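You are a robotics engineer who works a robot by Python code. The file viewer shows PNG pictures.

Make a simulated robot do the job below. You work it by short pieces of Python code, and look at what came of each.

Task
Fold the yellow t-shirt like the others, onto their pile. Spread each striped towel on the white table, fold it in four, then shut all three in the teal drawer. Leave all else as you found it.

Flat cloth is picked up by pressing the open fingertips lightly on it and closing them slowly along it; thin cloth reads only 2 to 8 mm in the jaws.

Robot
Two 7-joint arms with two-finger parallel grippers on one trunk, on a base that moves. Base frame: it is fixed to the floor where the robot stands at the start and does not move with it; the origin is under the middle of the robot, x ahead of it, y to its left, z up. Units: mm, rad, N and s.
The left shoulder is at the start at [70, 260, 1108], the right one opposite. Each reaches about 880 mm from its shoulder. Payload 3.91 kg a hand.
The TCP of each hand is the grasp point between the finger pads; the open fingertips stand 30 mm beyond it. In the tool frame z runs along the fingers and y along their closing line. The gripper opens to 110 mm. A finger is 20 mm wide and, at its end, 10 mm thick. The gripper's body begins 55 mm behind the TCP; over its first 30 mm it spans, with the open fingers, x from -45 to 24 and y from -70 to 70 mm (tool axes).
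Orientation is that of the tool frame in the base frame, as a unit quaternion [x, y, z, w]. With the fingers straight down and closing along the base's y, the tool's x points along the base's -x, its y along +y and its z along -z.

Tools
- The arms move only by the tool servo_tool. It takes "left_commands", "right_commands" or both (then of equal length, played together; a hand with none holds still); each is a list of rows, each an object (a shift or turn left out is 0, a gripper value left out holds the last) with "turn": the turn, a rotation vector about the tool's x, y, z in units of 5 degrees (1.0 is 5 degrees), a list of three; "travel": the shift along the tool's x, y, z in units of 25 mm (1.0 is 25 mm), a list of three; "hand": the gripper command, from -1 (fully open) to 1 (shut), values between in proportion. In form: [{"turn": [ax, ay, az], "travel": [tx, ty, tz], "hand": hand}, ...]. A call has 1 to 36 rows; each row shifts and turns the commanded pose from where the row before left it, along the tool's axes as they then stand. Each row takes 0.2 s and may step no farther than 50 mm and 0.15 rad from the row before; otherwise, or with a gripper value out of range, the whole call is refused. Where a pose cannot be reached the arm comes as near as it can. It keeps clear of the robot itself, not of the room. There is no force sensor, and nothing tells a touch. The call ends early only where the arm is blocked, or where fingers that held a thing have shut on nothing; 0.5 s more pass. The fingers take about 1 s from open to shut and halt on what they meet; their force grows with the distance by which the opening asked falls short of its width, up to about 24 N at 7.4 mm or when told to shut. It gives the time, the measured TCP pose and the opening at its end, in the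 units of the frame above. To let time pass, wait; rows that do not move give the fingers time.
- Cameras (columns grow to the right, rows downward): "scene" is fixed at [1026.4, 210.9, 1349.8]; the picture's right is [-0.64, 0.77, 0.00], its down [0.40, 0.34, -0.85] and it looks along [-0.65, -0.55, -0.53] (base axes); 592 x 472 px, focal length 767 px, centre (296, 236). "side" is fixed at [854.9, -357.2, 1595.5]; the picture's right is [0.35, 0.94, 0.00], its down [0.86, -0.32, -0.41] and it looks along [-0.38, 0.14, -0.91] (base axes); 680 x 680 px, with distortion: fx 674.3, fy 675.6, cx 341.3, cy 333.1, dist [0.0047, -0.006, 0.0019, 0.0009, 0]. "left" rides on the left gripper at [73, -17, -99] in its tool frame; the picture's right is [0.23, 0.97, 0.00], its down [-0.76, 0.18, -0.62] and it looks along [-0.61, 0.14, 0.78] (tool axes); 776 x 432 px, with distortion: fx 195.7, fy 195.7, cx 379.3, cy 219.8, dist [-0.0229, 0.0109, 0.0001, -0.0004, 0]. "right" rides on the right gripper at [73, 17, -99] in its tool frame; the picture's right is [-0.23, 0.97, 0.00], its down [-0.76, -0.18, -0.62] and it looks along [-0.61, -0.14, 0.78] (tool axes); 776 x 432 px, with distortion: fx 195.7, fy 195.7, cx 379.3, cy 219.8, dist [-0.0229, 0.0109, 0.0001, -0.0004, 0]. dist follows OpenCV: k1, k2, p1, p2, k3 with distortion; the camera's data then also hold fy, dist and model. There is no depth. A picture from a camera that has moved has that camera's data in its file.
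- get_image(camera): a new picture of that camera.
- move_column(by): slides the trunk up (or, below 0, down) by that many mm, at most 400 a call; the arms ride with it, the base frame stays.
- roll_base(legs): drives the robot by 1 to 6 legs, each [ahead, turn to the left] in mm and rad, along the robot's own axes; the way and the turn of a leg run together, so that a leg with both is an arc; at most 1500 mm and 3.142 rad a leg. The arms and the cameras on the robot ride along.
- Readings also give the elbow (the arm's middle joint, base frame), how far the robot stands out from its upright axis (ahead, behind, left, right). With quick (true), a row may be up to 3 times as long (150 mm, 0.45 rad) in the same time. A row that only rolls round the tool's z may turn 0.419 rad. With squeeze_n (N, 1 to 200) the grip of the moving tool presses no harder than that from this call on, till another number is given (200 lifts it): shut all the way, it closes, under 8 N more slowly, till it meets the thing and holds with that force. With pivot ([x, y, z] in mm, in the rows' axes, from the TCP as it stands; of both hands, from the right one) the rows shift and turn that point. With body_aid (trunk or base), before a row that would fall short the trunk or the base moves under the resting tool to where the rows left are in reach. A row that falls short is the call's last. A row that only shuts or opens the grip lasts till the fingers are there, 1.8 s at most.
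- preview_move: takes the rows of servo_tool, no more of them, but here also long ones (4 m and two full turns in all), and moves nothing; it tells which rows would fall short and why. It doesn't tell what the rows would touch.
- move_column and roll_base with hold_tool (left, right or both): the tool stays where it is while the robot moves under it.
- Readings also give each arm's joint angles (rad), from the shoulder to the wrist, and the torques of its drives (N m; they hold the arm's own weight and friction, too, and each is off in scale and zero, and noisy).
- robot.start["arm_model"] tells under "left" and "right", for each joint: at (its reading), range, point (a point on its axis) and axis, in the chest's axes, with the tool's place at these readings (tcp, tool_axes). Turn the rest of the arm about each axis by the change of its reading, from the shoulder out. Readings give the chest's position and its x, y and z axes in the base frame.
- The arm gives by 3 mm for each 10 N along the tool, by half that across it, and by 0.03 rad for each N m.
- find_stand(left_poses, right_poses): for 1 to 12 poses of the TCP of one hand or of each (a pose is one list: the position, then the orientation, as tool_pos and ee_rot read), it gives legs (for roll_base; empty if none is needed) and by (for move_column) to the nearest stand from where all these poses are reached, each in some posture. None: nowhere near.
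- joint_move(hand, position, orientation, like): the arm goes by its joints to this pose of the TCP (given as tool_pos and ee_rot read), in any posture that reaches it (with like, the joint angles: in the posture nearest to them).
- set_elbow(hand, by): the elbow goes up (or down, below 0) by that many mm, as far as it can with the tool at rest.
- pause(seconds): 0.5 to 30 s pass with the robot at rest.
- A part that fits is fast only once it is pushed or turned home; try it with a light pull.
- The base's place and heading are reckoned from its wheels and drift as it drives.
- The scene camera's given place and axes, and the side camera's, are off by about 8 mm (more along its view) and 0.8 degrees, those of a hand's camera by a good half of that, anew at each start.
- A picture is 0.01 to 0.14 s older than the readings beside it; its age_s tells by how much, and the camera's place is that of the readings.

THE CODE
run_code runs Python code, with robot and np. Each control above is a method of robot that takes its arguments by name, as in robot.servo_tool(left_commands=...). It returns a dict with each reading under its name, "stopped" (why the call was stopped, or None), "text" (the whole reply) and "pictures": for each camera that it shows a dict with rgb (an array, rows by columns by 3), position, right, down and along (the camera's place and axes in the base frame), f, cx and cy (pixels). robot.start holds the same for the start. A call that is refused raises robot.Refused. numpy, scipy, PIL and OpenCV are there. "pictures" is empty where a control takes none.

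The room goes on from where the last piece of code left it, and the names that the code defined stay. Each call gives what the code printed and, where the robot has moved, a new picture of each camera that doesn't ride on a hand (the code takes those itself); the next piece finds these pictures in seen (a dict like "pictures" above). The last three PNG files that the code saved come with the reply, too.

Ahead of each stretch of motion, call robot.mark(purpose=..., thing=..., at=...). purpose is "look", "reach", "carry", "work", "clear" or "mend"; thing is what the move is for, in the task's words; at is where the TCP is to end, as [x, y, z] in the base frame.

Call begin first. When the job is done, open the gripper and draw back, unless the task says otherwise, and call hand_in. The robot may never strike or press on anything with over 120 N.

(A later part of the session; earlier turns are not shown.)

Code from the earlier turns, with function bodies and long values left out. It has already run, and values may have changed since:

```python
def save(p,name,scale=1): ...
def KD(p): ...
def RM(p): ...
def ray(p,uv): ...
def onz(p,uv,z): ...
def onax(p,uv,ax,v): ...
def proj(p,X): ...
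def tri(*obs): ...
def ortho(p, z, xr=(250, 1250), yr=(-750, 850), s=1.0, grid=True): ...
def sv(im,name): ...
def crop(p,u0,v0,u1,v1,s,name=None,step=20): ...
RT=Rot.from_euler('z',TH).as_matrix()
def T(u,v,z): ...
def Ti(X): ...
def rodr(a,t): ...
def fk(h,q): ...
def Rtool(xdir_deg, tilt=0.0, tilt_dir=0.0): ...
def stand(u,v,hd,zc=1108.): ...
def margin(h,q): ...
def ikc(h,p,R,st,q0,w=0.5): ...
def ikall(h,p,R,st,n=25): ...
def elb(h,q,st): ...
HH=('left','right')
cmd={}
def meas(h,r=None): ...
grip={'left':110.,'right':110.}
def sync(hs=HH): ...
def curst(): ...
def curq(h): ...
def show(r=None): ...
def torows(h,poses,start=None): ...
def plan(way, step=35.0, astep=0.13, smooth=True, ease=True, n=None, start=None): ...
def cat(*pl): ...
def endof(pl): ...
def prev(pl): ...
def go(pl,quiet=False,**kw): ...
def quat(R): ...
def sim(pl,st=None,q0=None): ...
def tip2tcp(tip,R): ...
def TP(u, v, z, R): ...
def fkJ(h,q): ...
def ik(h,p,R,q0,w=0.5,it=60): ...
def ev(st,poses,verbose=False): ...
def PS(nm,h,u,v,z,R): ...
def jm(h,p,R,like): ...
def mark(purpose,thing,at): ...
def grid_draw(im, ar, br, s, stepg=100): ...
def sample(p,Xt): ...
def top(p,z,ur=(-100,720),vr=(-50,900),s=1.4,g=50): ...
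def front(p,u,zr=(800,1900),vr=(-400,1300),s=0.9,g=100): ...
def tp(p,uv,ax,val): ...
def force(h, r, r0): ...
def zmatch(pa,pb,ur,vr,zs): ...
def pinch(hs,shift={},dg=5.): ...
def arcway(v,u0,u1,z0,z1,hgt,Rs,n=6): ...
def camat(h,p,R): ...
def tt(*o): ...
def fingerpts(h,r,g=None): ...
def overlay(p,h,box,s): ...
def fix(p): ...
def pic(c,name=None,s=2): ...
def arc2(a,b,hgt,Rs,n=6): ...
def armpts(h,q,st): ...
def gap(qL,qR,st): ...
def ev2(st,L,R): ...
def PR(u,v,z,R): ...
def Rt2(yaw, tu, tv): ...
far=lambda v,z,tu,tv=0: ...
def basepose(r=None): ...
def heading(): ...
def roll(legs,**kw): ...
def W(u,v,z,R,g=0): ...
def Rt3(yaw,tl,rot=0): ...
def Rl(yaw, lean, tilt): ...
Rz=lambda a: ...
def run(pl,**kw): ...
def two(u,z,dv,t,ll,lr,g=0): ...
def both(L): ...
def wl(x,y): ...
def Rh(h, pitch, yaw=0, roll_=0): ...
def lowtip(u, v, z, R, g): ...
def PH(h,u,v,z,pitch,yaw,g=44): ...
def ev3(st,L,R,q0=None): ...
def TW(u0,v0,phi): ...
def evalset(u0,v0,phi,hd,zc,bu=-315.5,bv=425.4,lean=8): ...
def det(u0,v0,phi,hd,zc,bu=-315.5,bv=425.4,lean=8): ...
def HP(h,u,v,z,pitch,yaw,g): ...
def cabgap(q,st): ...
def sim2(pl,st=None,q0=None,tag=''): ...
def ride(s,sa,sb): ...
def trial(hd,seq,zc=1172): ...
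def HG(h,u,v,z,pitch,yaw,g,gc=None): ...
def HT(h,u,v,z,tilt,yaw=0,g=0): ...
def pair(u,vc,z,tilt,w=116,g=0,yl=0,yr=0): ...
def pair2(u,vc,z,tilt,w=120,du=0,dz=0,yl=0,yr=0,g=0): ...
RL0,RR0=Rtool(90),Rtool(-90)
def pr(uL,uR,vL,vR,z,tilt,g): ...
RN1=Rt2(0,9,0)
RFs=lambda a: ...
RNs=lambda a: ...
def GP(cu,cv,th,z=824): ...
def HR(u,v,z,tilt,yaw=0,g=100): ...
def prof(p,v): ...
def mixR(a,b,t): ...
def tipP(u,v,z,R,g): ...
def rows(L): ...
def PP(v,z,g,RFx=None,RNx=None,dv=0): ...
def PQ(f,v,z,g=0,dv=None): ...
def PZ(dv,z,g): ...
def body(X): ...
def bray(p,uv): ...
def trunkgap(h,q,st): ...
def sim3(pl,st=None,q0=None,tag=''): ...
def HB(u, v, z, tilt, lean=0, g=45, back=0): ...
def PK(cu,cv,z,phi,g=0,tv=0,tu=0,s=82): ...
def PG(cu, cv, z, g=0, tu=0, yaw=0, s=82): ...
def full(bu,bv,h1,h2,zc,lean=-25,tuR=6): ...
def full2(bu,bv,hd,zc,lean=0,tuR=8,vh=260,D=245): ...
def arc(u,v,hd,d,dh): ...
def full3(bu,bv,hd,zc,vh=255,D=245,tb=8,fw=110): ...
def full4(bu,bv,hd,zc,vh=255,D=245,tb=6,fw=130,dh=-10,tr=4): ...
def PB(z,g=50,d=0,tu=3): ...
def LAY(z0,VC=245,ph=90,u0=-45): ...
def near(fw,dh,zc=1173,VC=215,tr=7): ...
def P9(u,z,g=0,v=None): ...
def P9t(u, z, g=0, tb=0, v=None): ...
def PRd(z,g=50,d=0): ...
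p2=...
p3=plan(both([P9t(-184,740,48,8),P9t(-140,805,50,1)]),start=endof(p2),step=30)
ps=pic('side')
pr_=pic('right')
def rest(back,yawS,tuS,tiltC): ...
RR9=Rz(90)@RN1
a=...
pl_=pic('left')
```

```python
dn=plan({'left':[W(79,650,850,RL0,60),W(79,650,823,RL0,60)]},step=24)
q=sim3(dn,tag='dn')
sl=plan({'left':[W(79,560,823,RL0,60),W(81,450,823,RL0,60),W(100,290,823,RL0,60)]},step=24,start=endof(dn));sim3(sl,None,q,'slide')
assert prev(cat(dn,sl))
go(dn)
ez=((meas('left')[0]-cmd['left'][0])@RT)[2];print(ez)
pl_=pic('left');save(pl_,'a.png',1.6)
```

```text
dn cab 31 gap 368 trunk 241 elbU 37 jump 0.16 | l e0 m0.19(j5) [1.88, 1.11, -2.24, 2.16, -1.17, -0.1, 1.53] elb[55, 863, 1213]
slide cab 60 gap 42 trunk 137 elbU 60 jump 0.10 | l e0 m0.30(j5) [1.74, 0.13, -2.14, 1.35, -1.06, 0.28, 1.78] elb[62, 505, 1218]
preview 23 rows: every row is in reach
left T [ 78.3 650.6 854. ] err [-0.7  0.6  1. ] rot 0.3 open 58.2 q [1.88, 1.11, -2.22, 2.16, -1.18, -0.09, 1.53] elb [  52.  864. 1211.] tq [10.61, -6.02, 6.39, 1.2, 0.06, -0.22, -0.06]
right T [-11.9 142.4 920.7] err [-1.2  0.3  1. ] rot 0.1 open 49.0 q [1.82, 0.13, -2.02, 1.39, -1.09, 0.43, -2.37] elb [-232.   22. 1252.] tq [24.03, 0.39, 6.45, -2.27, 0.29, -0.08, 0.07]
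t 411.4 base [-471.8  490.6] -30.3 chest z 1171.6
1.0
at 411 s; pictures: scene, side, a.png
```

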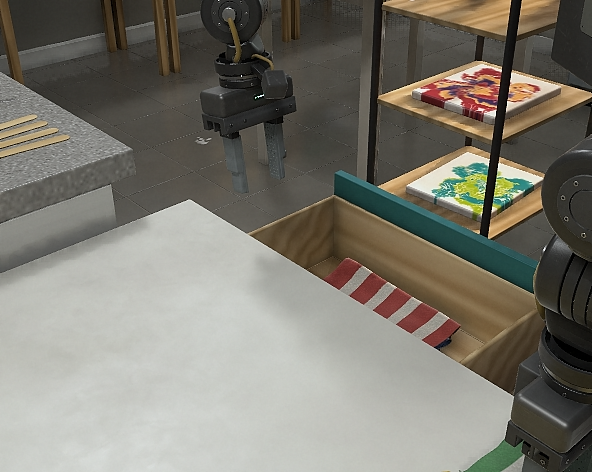

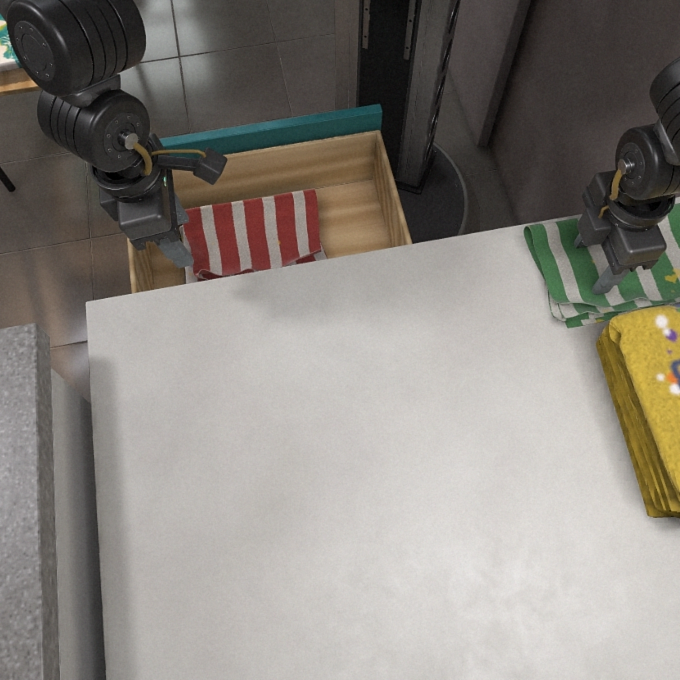

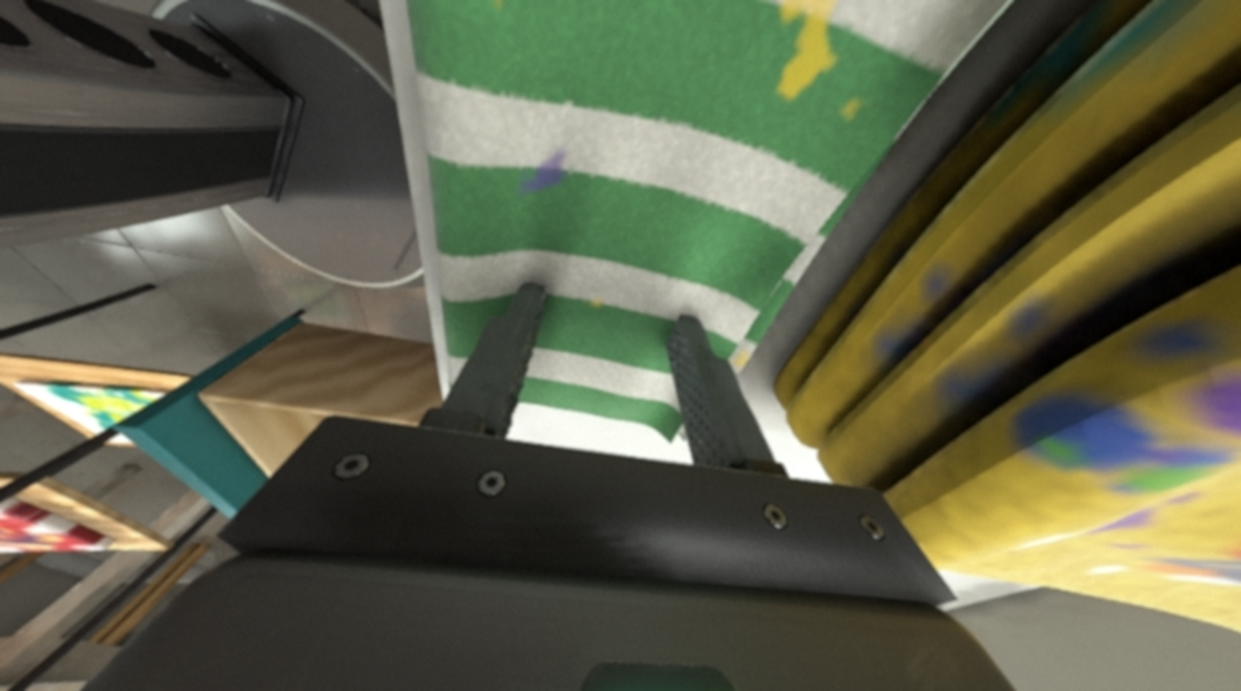

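```python
mark('carry','green striped towel: along the table to the drawer',TP(100,290,823,RL0))
run(plan({'left':[W(80,520,823,RL0,60)]},step=22))
ps=pic('side');sv(top(ps,828,(-20,260),(380,780),3,25),'a.png')
pl_=pic('left');save(pl_,'b.png',1.4)
```

```text
preview 7 rows: every row is in reach
left T [ 79.  519.9 854.1] err [-1.  -0.1  1.1] rot 0.2 open 58.2 q [1.78, 0.74, -2.12, 2.04, -1.14, -0.03, 1.78] elb [  98.  731. 1219.] tq [15.69, -4.36, 7.21, -0.68, 0.18, -0.13, -0.16]
right T [-11.6 142.3 920.3] err [-0.9  0.3  0.6] rot 0.1 open 49.0 q [1.82, 0.13, -2.02, 1.39, -1.09, 0.43, -2.37] elb [-231.   22. 1252.] tq [24.73, 0.4, 6.24, -2.19, 0.28, -0.06, 0.02]
t 413.2 base [-471.8  490.6] -30.3 chest z 1172.7
at 413 s; pictures: scene, side, a.png, b.png
```

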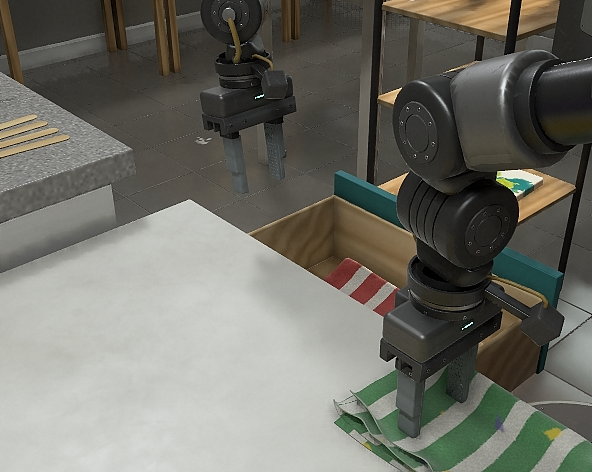

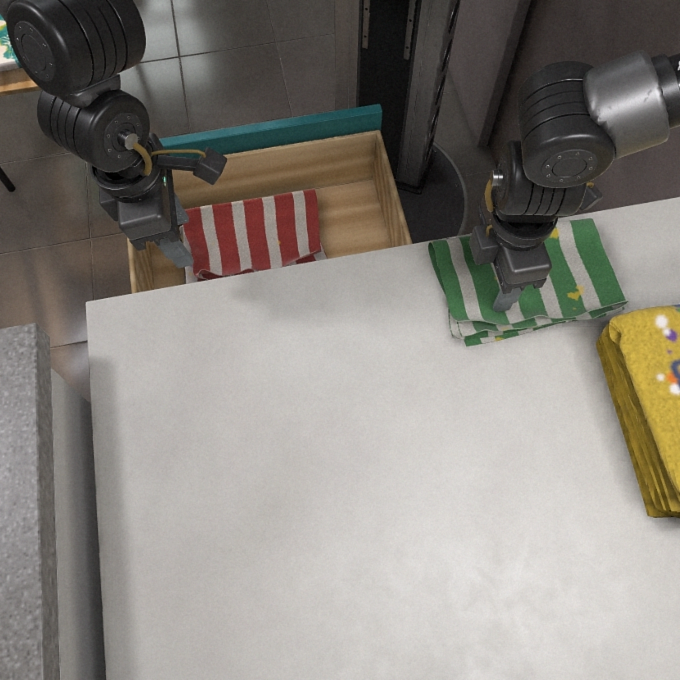

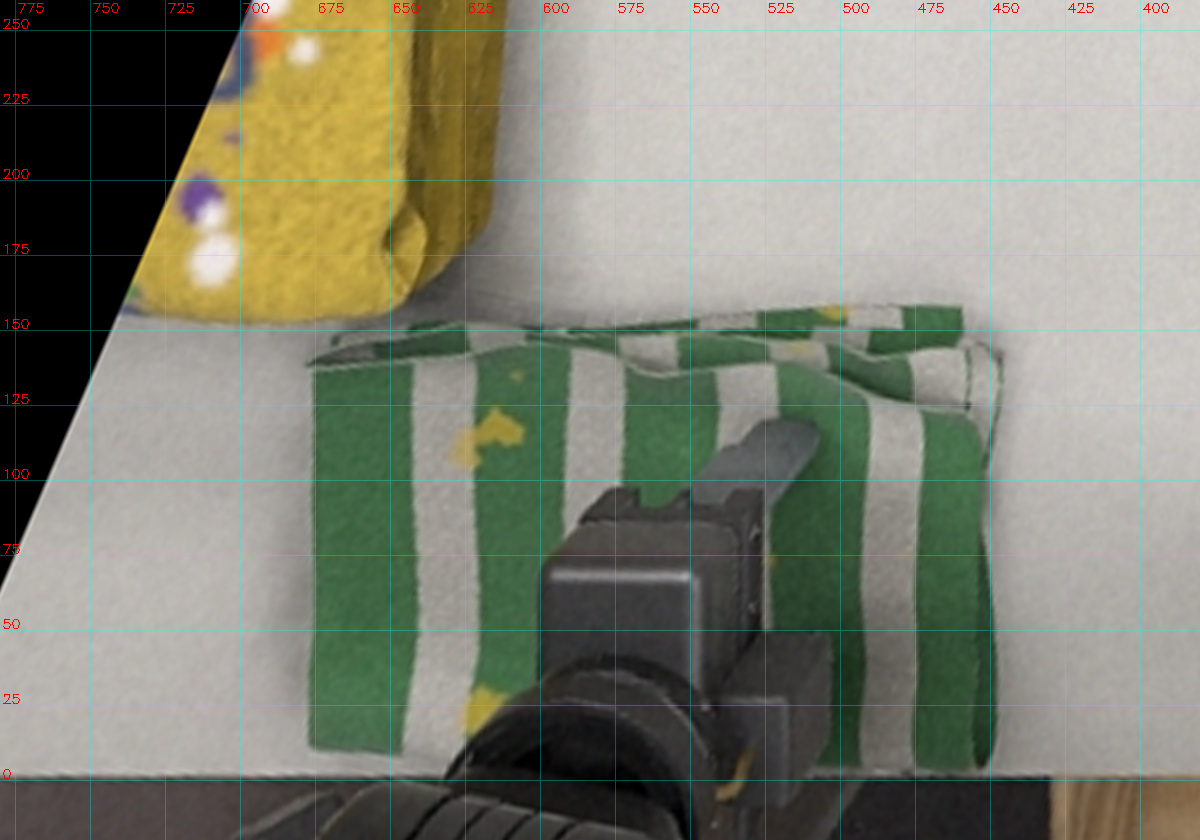

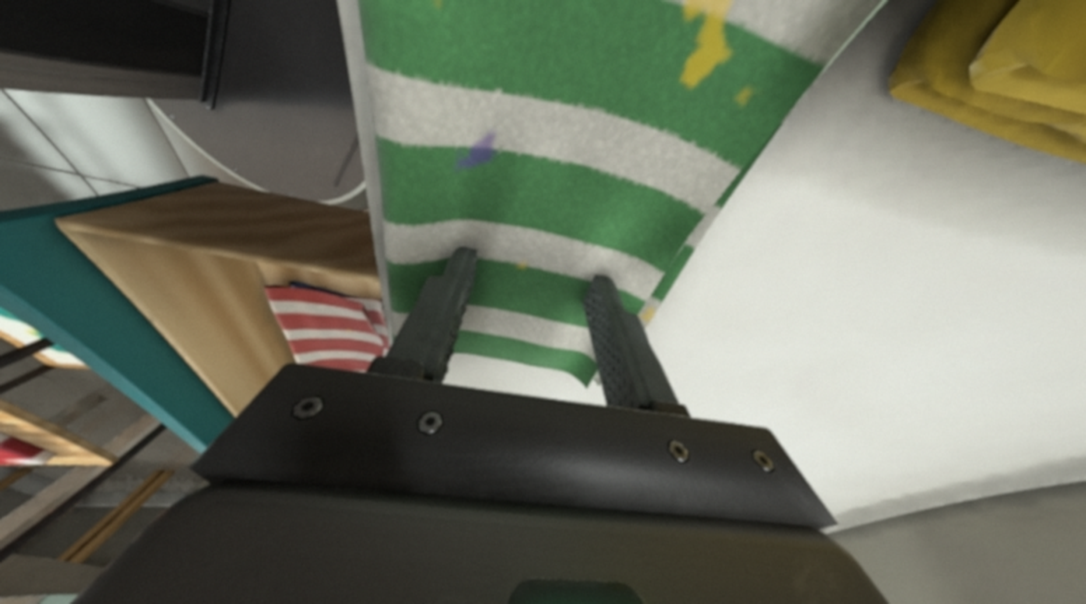

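```python
Rh=(cmd['right'][0],cmd['right'][1],grip['right'])
sl=plan({'left':[W(82,440,823,RL0,60),W(103,285,823,RL0,60)]},step=26)
q=sim3(sl,tag='slide');run(sl,quiet=True)
cG=(50,331)
def PGn(z,g=50,d=0,ph=90): return PK(cG[0]+d,cG[1],z,ph,g,s=79)
mark('reach','green striped towel: folded edge',PGn(823)[0][0])
a=plan(both([(W(103,287,850,RL0,58),Rh),(W(85,340,875,RL0,54),W(12,180,882,RR9,50)),PGn(868)]),step=30)
sim3(a,tag='to grip');run(a)
pl_=pic('left');pr_=pic('right');ps=pic('side')
sv(np.vstack([top(pl_,832,(-10,200),(180,480),3,20),top(pr_,832,(-10,200),(180,480),3,20)]),'b.png')
sv(np.vstack([np.asarray(pl_['rgb']),np.asarray(pr_['rgb'])]).astype(np.uint8),'c.png')
```

```text
slide cab 177 gap 41 trunk 136 elbU 58 jump 0.10 | l e0 m0.37(j5) [1.73, 0.11, -2.15, 1.31, -1.06, 0.29, 1.76] elb[58, 500, 1216]
preview 11 rows: every row is in reach
to grip cab 204 gap 31 trunk 97 elbU -231 jump 0.16 | l e0 m0.38(j5) [1.91, 0.42, -2.15, 1.95, -1.06, 0.13, 2.01] elb[86, 617, 1273] | r e0 m0.21(j2) [1.76, -0.19, -2.07, 1.07, -1.05, 0.52, -2.32] elb[-177, 131, 1226]
preview 7 rows: every row is in reach
left T [ 49.5 410.6 898.4] err [-0.5  0.6  0.4] rot 0.3 open 49.2 q [1.82, 0.46, -1.99, 1.95, -1.21, 0.1, 1.99] elb [  94.  627. 1246.] tq [18.71, -2.15, 7.29, -1.09, -0.08, -0.08, -0.11]
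right T [ 49.2 247.8 899.8] err [-0.8  0.5  0.6] rot 0.2 open 49.0 q [1.75, -0.18, -2.04, 1.07, -1.08, 0.5, -2.33] elb [-178.  127. 1224.] tq [24.37, 1.99, 5.33, -1.91, 0.28, -0.11, 0.09]
t 418.1 base [-471.7  490.6] -30.3 chest z 1171.6
at 418 s; pictures: scene, side, b.png, c.png
```

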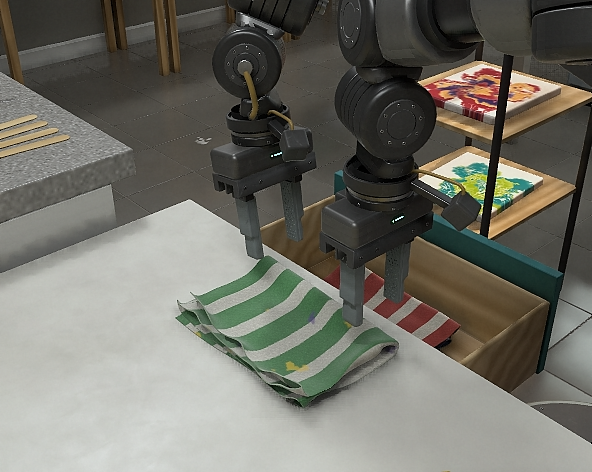

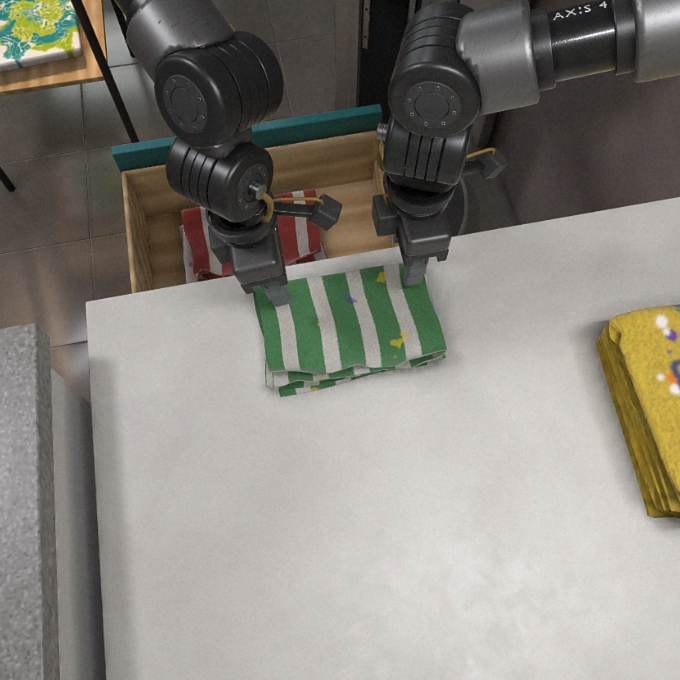

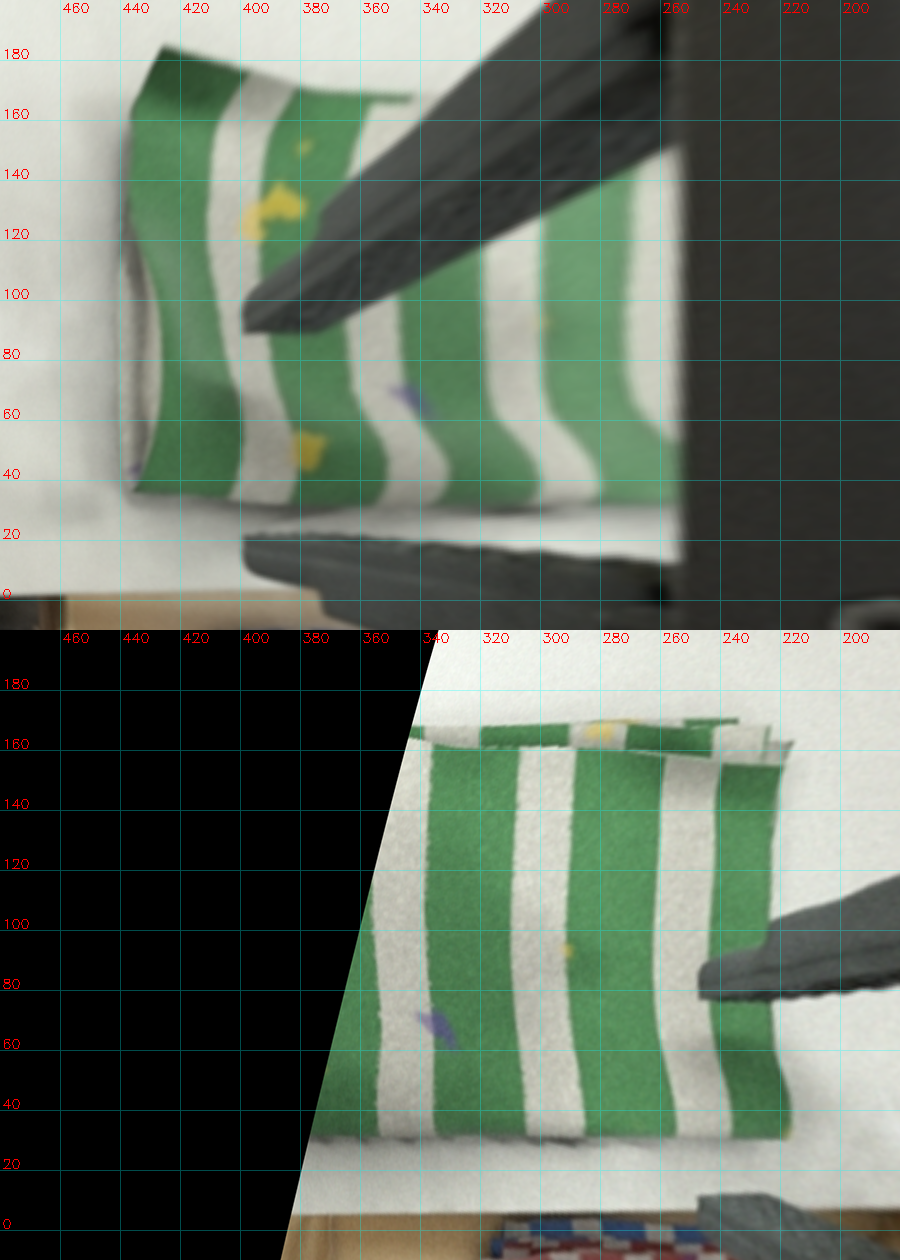

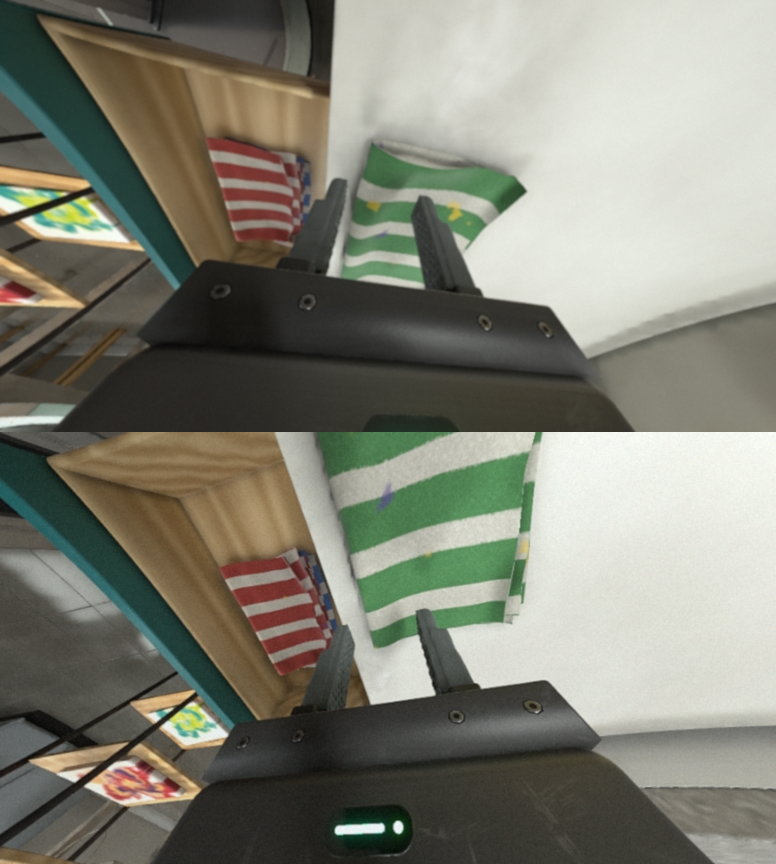

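```python
cG=(52.5,333.5)
dn=plan(both([PGn(848,ph=89.3),PGn(822.5,ph=89.3)]),step=14)
run(dn)
pl_=pic('left');pr_=pic('right')
sv(np.vstack([crop(pl_,280,110,500,270,4),crop(pr_,280,110,500,270,4)]),'c.png')
crop(pic('scene'),150,210,450,430,3.6,'b.png')
```

```text
preview 5 rows: every row is in reach
left T [ 52.  412.4 853.9] err [-1.4 -0.1  1.4] rot 0.3 open 49.2 q [1.73, 0.46, -2.02, 1.9, -1.17, 0.01, 1.93] elb [  98.  622. 1213.] tq [17.8, -1.77, 6.5, 0.3, -0.2, -0.14, -0.02]
right T [ 50.8 250.  855.7] err [-0.6  0.2  2. ] rot 0.4 open 49.0 q [1.67, -0.21, -2.08, 1.02, -1.03, 0.47, -2.34] elb [-173.  134. 1192.] tq [23.3, -0.01, 4.03, -2.89, 0.19, 0.06, 0.08]
t 419.6 base [-471.7  490.6] -30.3 chest z 1171.7
at 420 s; pictures: scene, side, c.png, b.png
```

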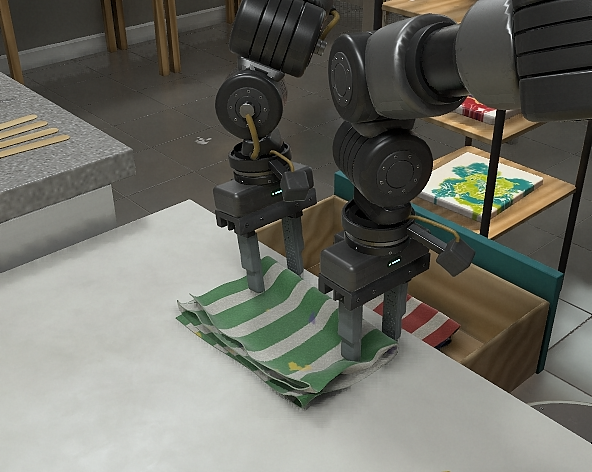

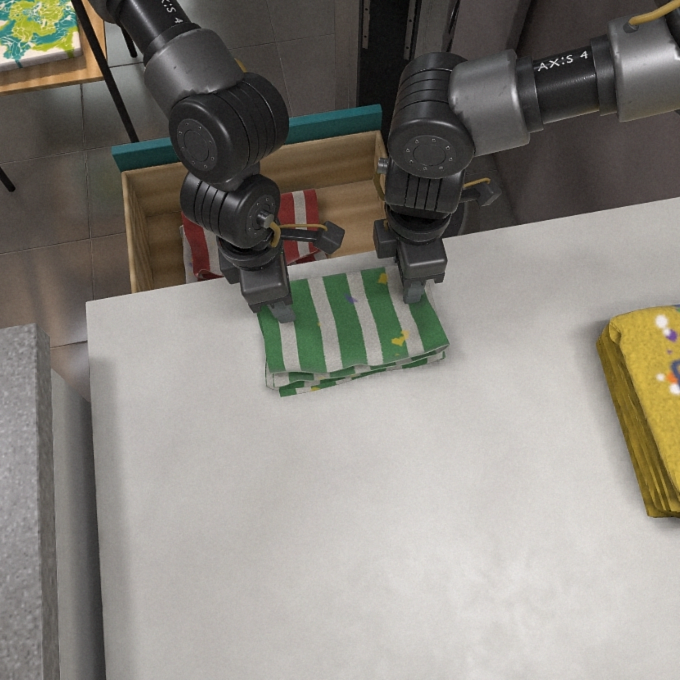

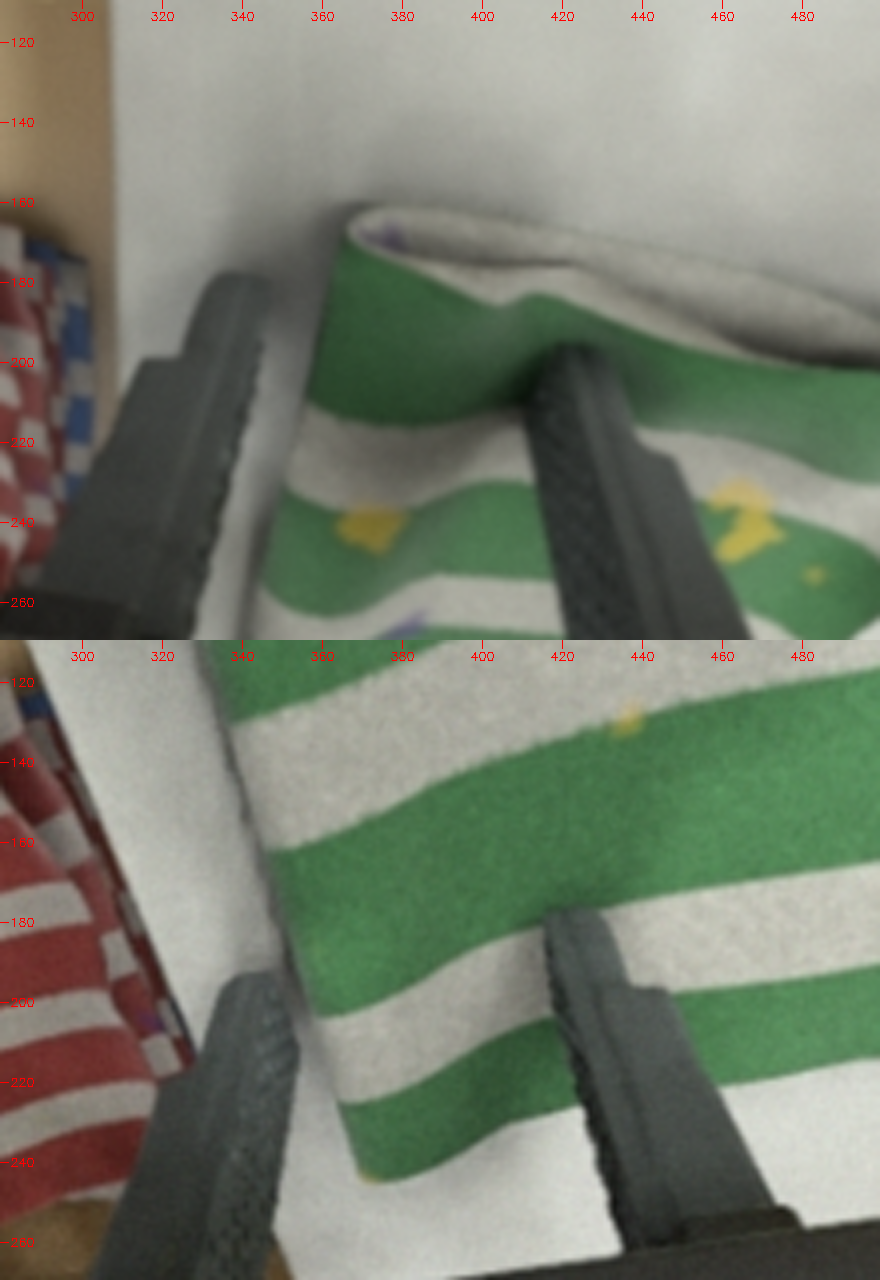

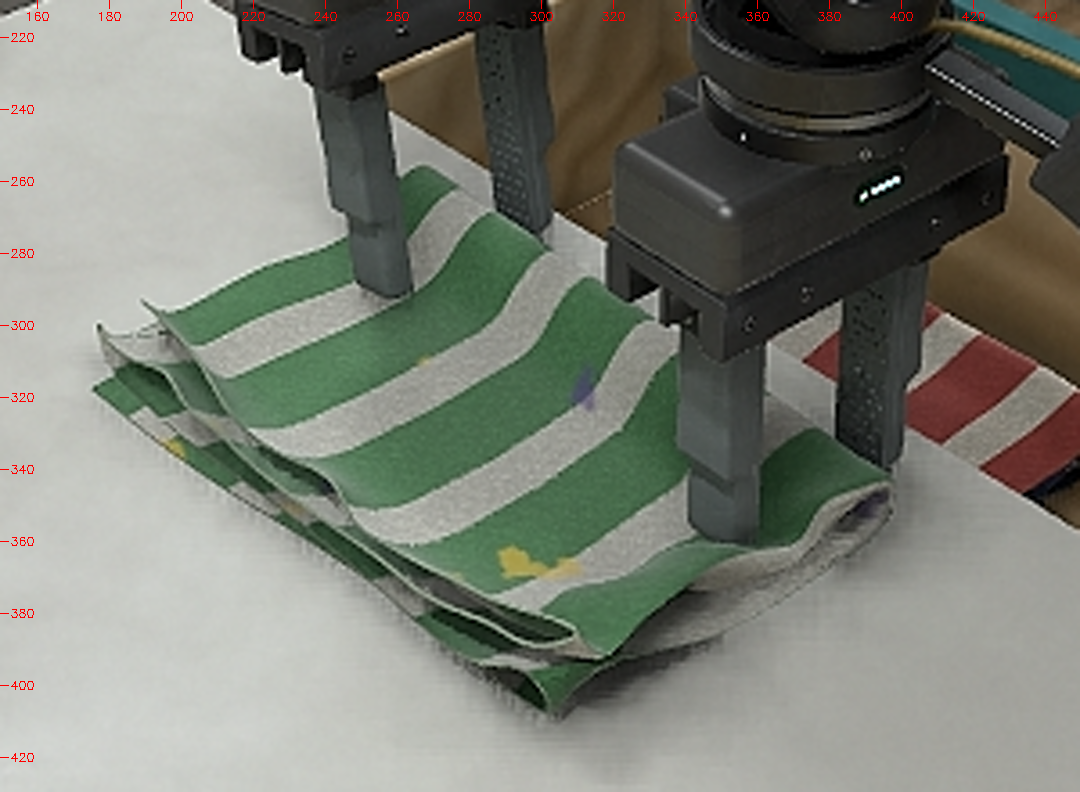

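```python
go(pinch(HH,{'left':(22,0,-1),'right':(23,0,-0.5)},dg=5))
VC=225
mark('carry','green striped towel: into the teal drawer',P9(-170,710)[0][0])
run(plan(both([PGn(858,0,24)]),step=14))
pl_=pic('left');pr_=pic('right')
sv(np.vstack([crop(pl_,280,110,500,270,4),crop(pr_,280,110,500,270,4)]),'c.png')
crop(pic('scene'),150,210,450,430,3.6,'b.png')
```

```text
left T [ 72.  412.  854.1] err [-1.2 -0.5  2.5] rot 0.4 open 4.6 q [1.73, 0.47, -2.04, 1.83, -1.15, 0.04, 1.85] elb [  98.  625. 1215.] tq [17.81, -1.02, 5.67, -0.51, -0.53, -0.26, -0.15]
right T [ 70.6 250.7 856.1] err [-1.6  0.9  2.9] rot 0.6 open 4.6 q [1.65, -0.29, -2.15, 0.85, -1.02, 0.57, -2.4] elb [-167.  161. 1185.] tq [22.91, 1.73, 2.91, -3.11, 0.12, -0.46, 0.11]
t 422.9 base [-471.7  490.6] -30.3 chest z 1172.7
preview 4 rows: every row is in reach
left T [ 76.3 412.  888.2] err [-0.2 -0.5  0.2] rot 0.2 open 4.6 q [1.79, 0.48, -2.01, 1.85, -1.2, 0.1, 1.88] elb [  96.  632. 1237.] tq [19.06, -2.0, 6.97, -0.86, -0.27, -0.01, -0.13]
right T [ 76. 250. 890.] err [-0.5  0.2  0.8] rot 0.2 open 4.6 q [1.72, -0.3, -2.15, 0.85, -1.05, 0.63, -2.4] elb [-167.  165. 1208.] tq [25.28, 1.23, 3.8, -3.98, -0.04, -0.1, 0.03]
t 424.1 base [-471.7  490.6] -30.3 chest z 1172.7
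at 424 s; pictures: scene, side, c.png, b.png
```

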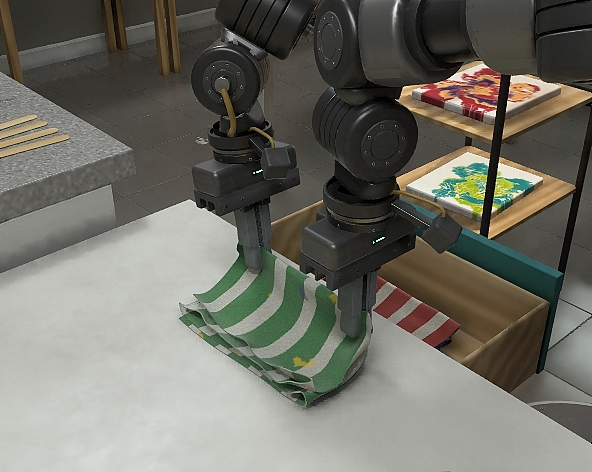

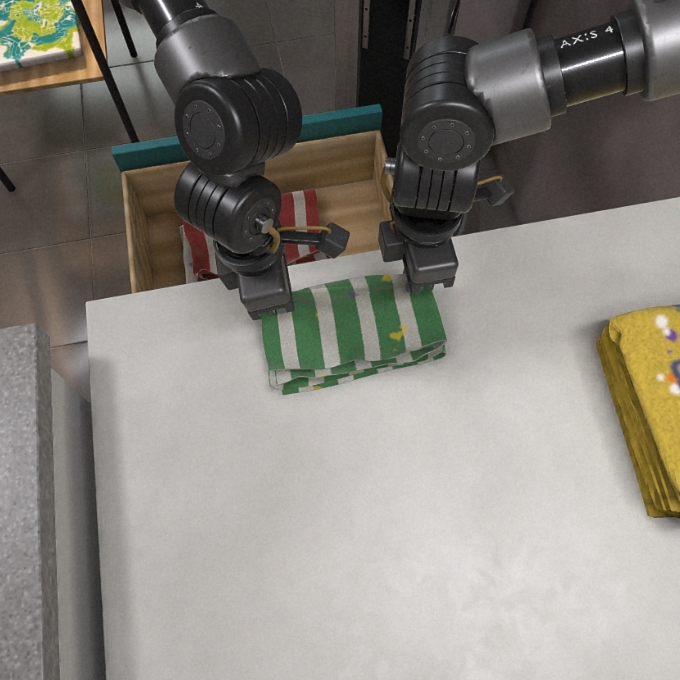

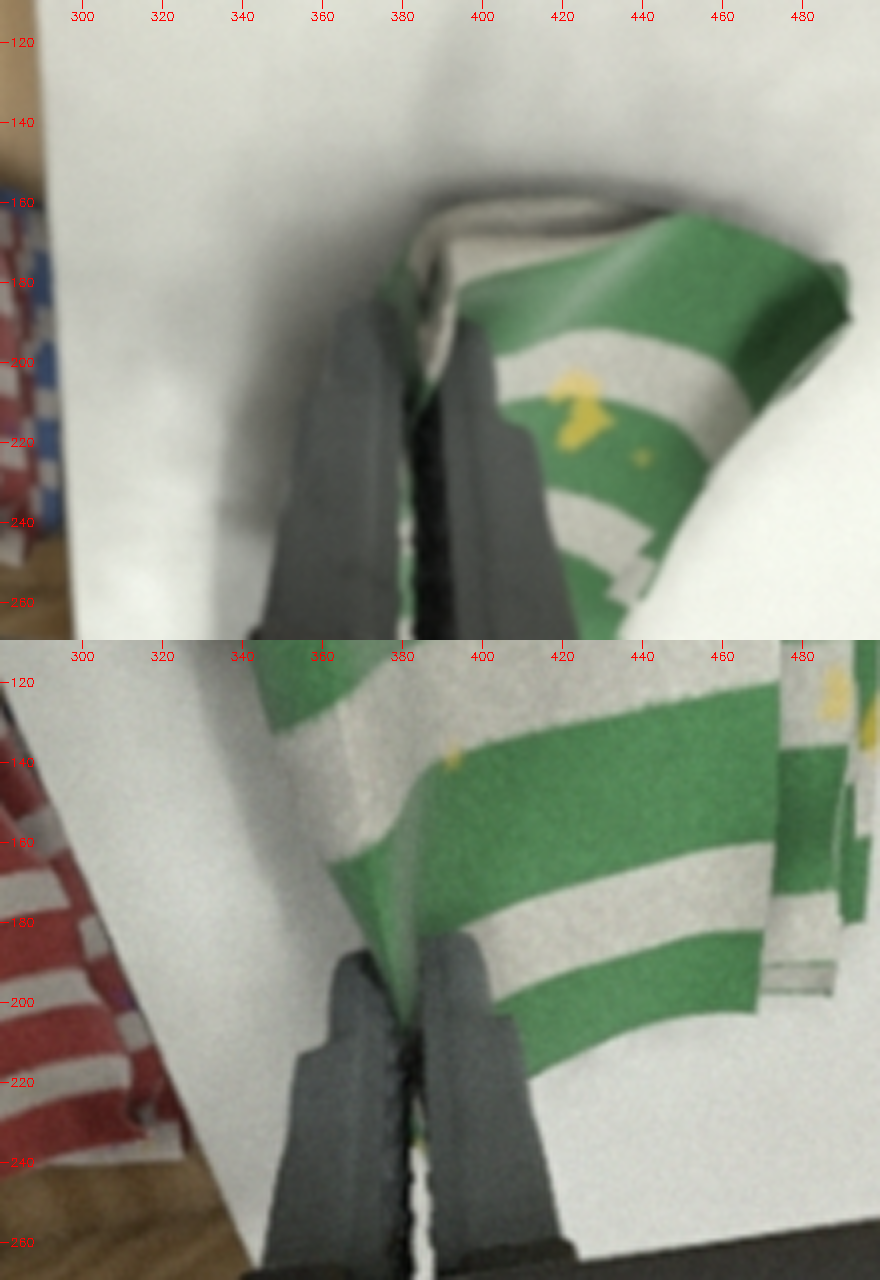

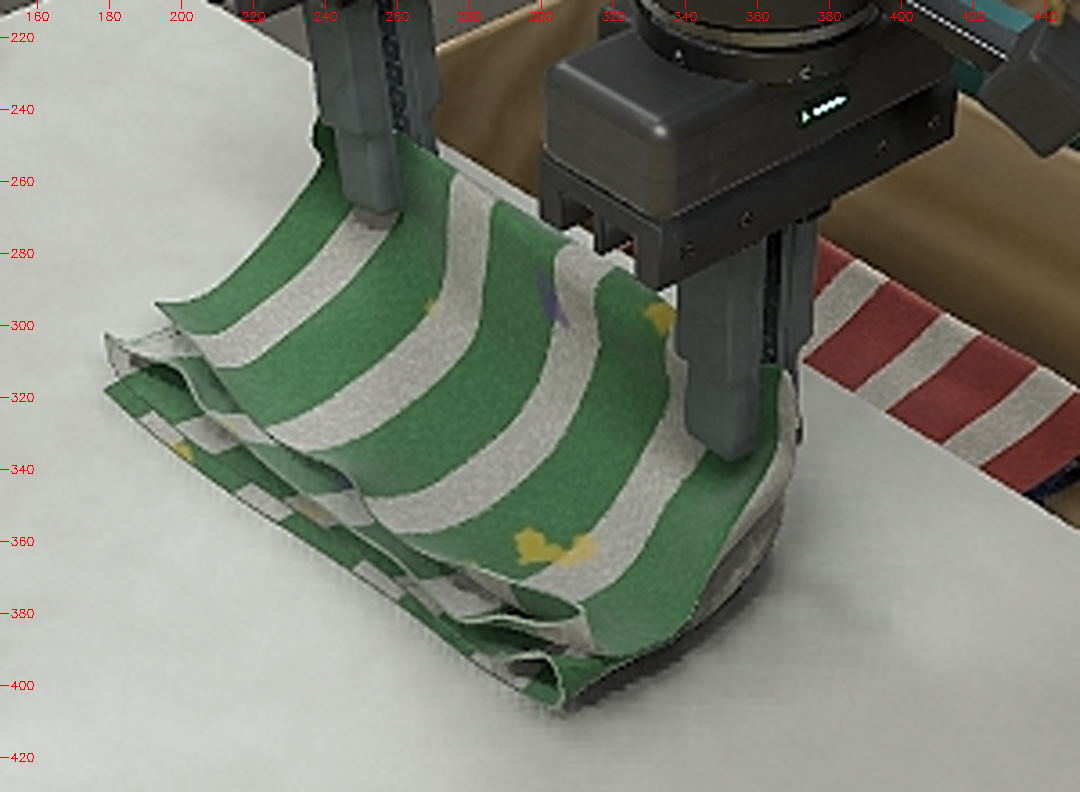

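```python
a=plan(both([PK(76,328,905,90,s=79),PK(48,300,958,90,s=79),P9(-58,950)]),step=30)
sim3(a,tag='carry');run(a)
ps=pic('side');pc=pic('scene');pl_=pic('left');pr_=pic('right')
crop(pc,200,60,570,400,3,'b.png')
sv(np.vstack([crop(pl_,260,60,500,240,4),crop(pr_,260,60,500,240,4)]),'c.png')
sv(np.vstack([np.hstack([top(pl_,795,(-300,40),(0,480),1.5,20),top(pr_,795,(-300,40),(0,480),1.5,20)]),np.hstack([top(pl_,675,(-300,40),(0,480),1.5,20),top(pr_,675,(-300,40),(0,480),1.5,20)])]),'a.png')
```

```text
carry cab 205 gap 31 trunk 86 elbU -271 jump 0.13 | l e0 m0.38(j5) [2.08, 0.09, -2.01, 1.95, -1.03, 0.33, 2.37] elb[20, 510, 1345] | r e0 m0.11(j2) [1.99, 0.24, -2.03, 1.66, -1.05, 0.47, -2.22] elb[-272, -2, 1312]
preview 10 rows: every row is in reach
left T [-58.8 303.7 980.2] err [-0.8 -0.3  0.2] rot 0.0 open 4.6 q [1.98, 0.12, -1.86, 1.93, -1.21, 0.3, 2.34] elb [  36.  513. 1315.] tq [17.52, 0.59, 7.07, -1.6, -0.3, -0.07, -0.06]
right T [-57.9 141.2 981.7] err [ 0.1 -0.1  0.5] rot 0.2 open 4.6 q [1.94, 0.26, -1.94, 1.64, -1.15, 0.44, -2.26] elb [-272.  -10. 1295.] tq [22.91, 0.73, 5.95, -3.12, -0.17, -0.24, 0.05]
t 426.6 base [-471.7  490.6] -30.3 chest z 1172.5
at 429 s; pictures: scene, side, b.png, c.png, a.png
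```

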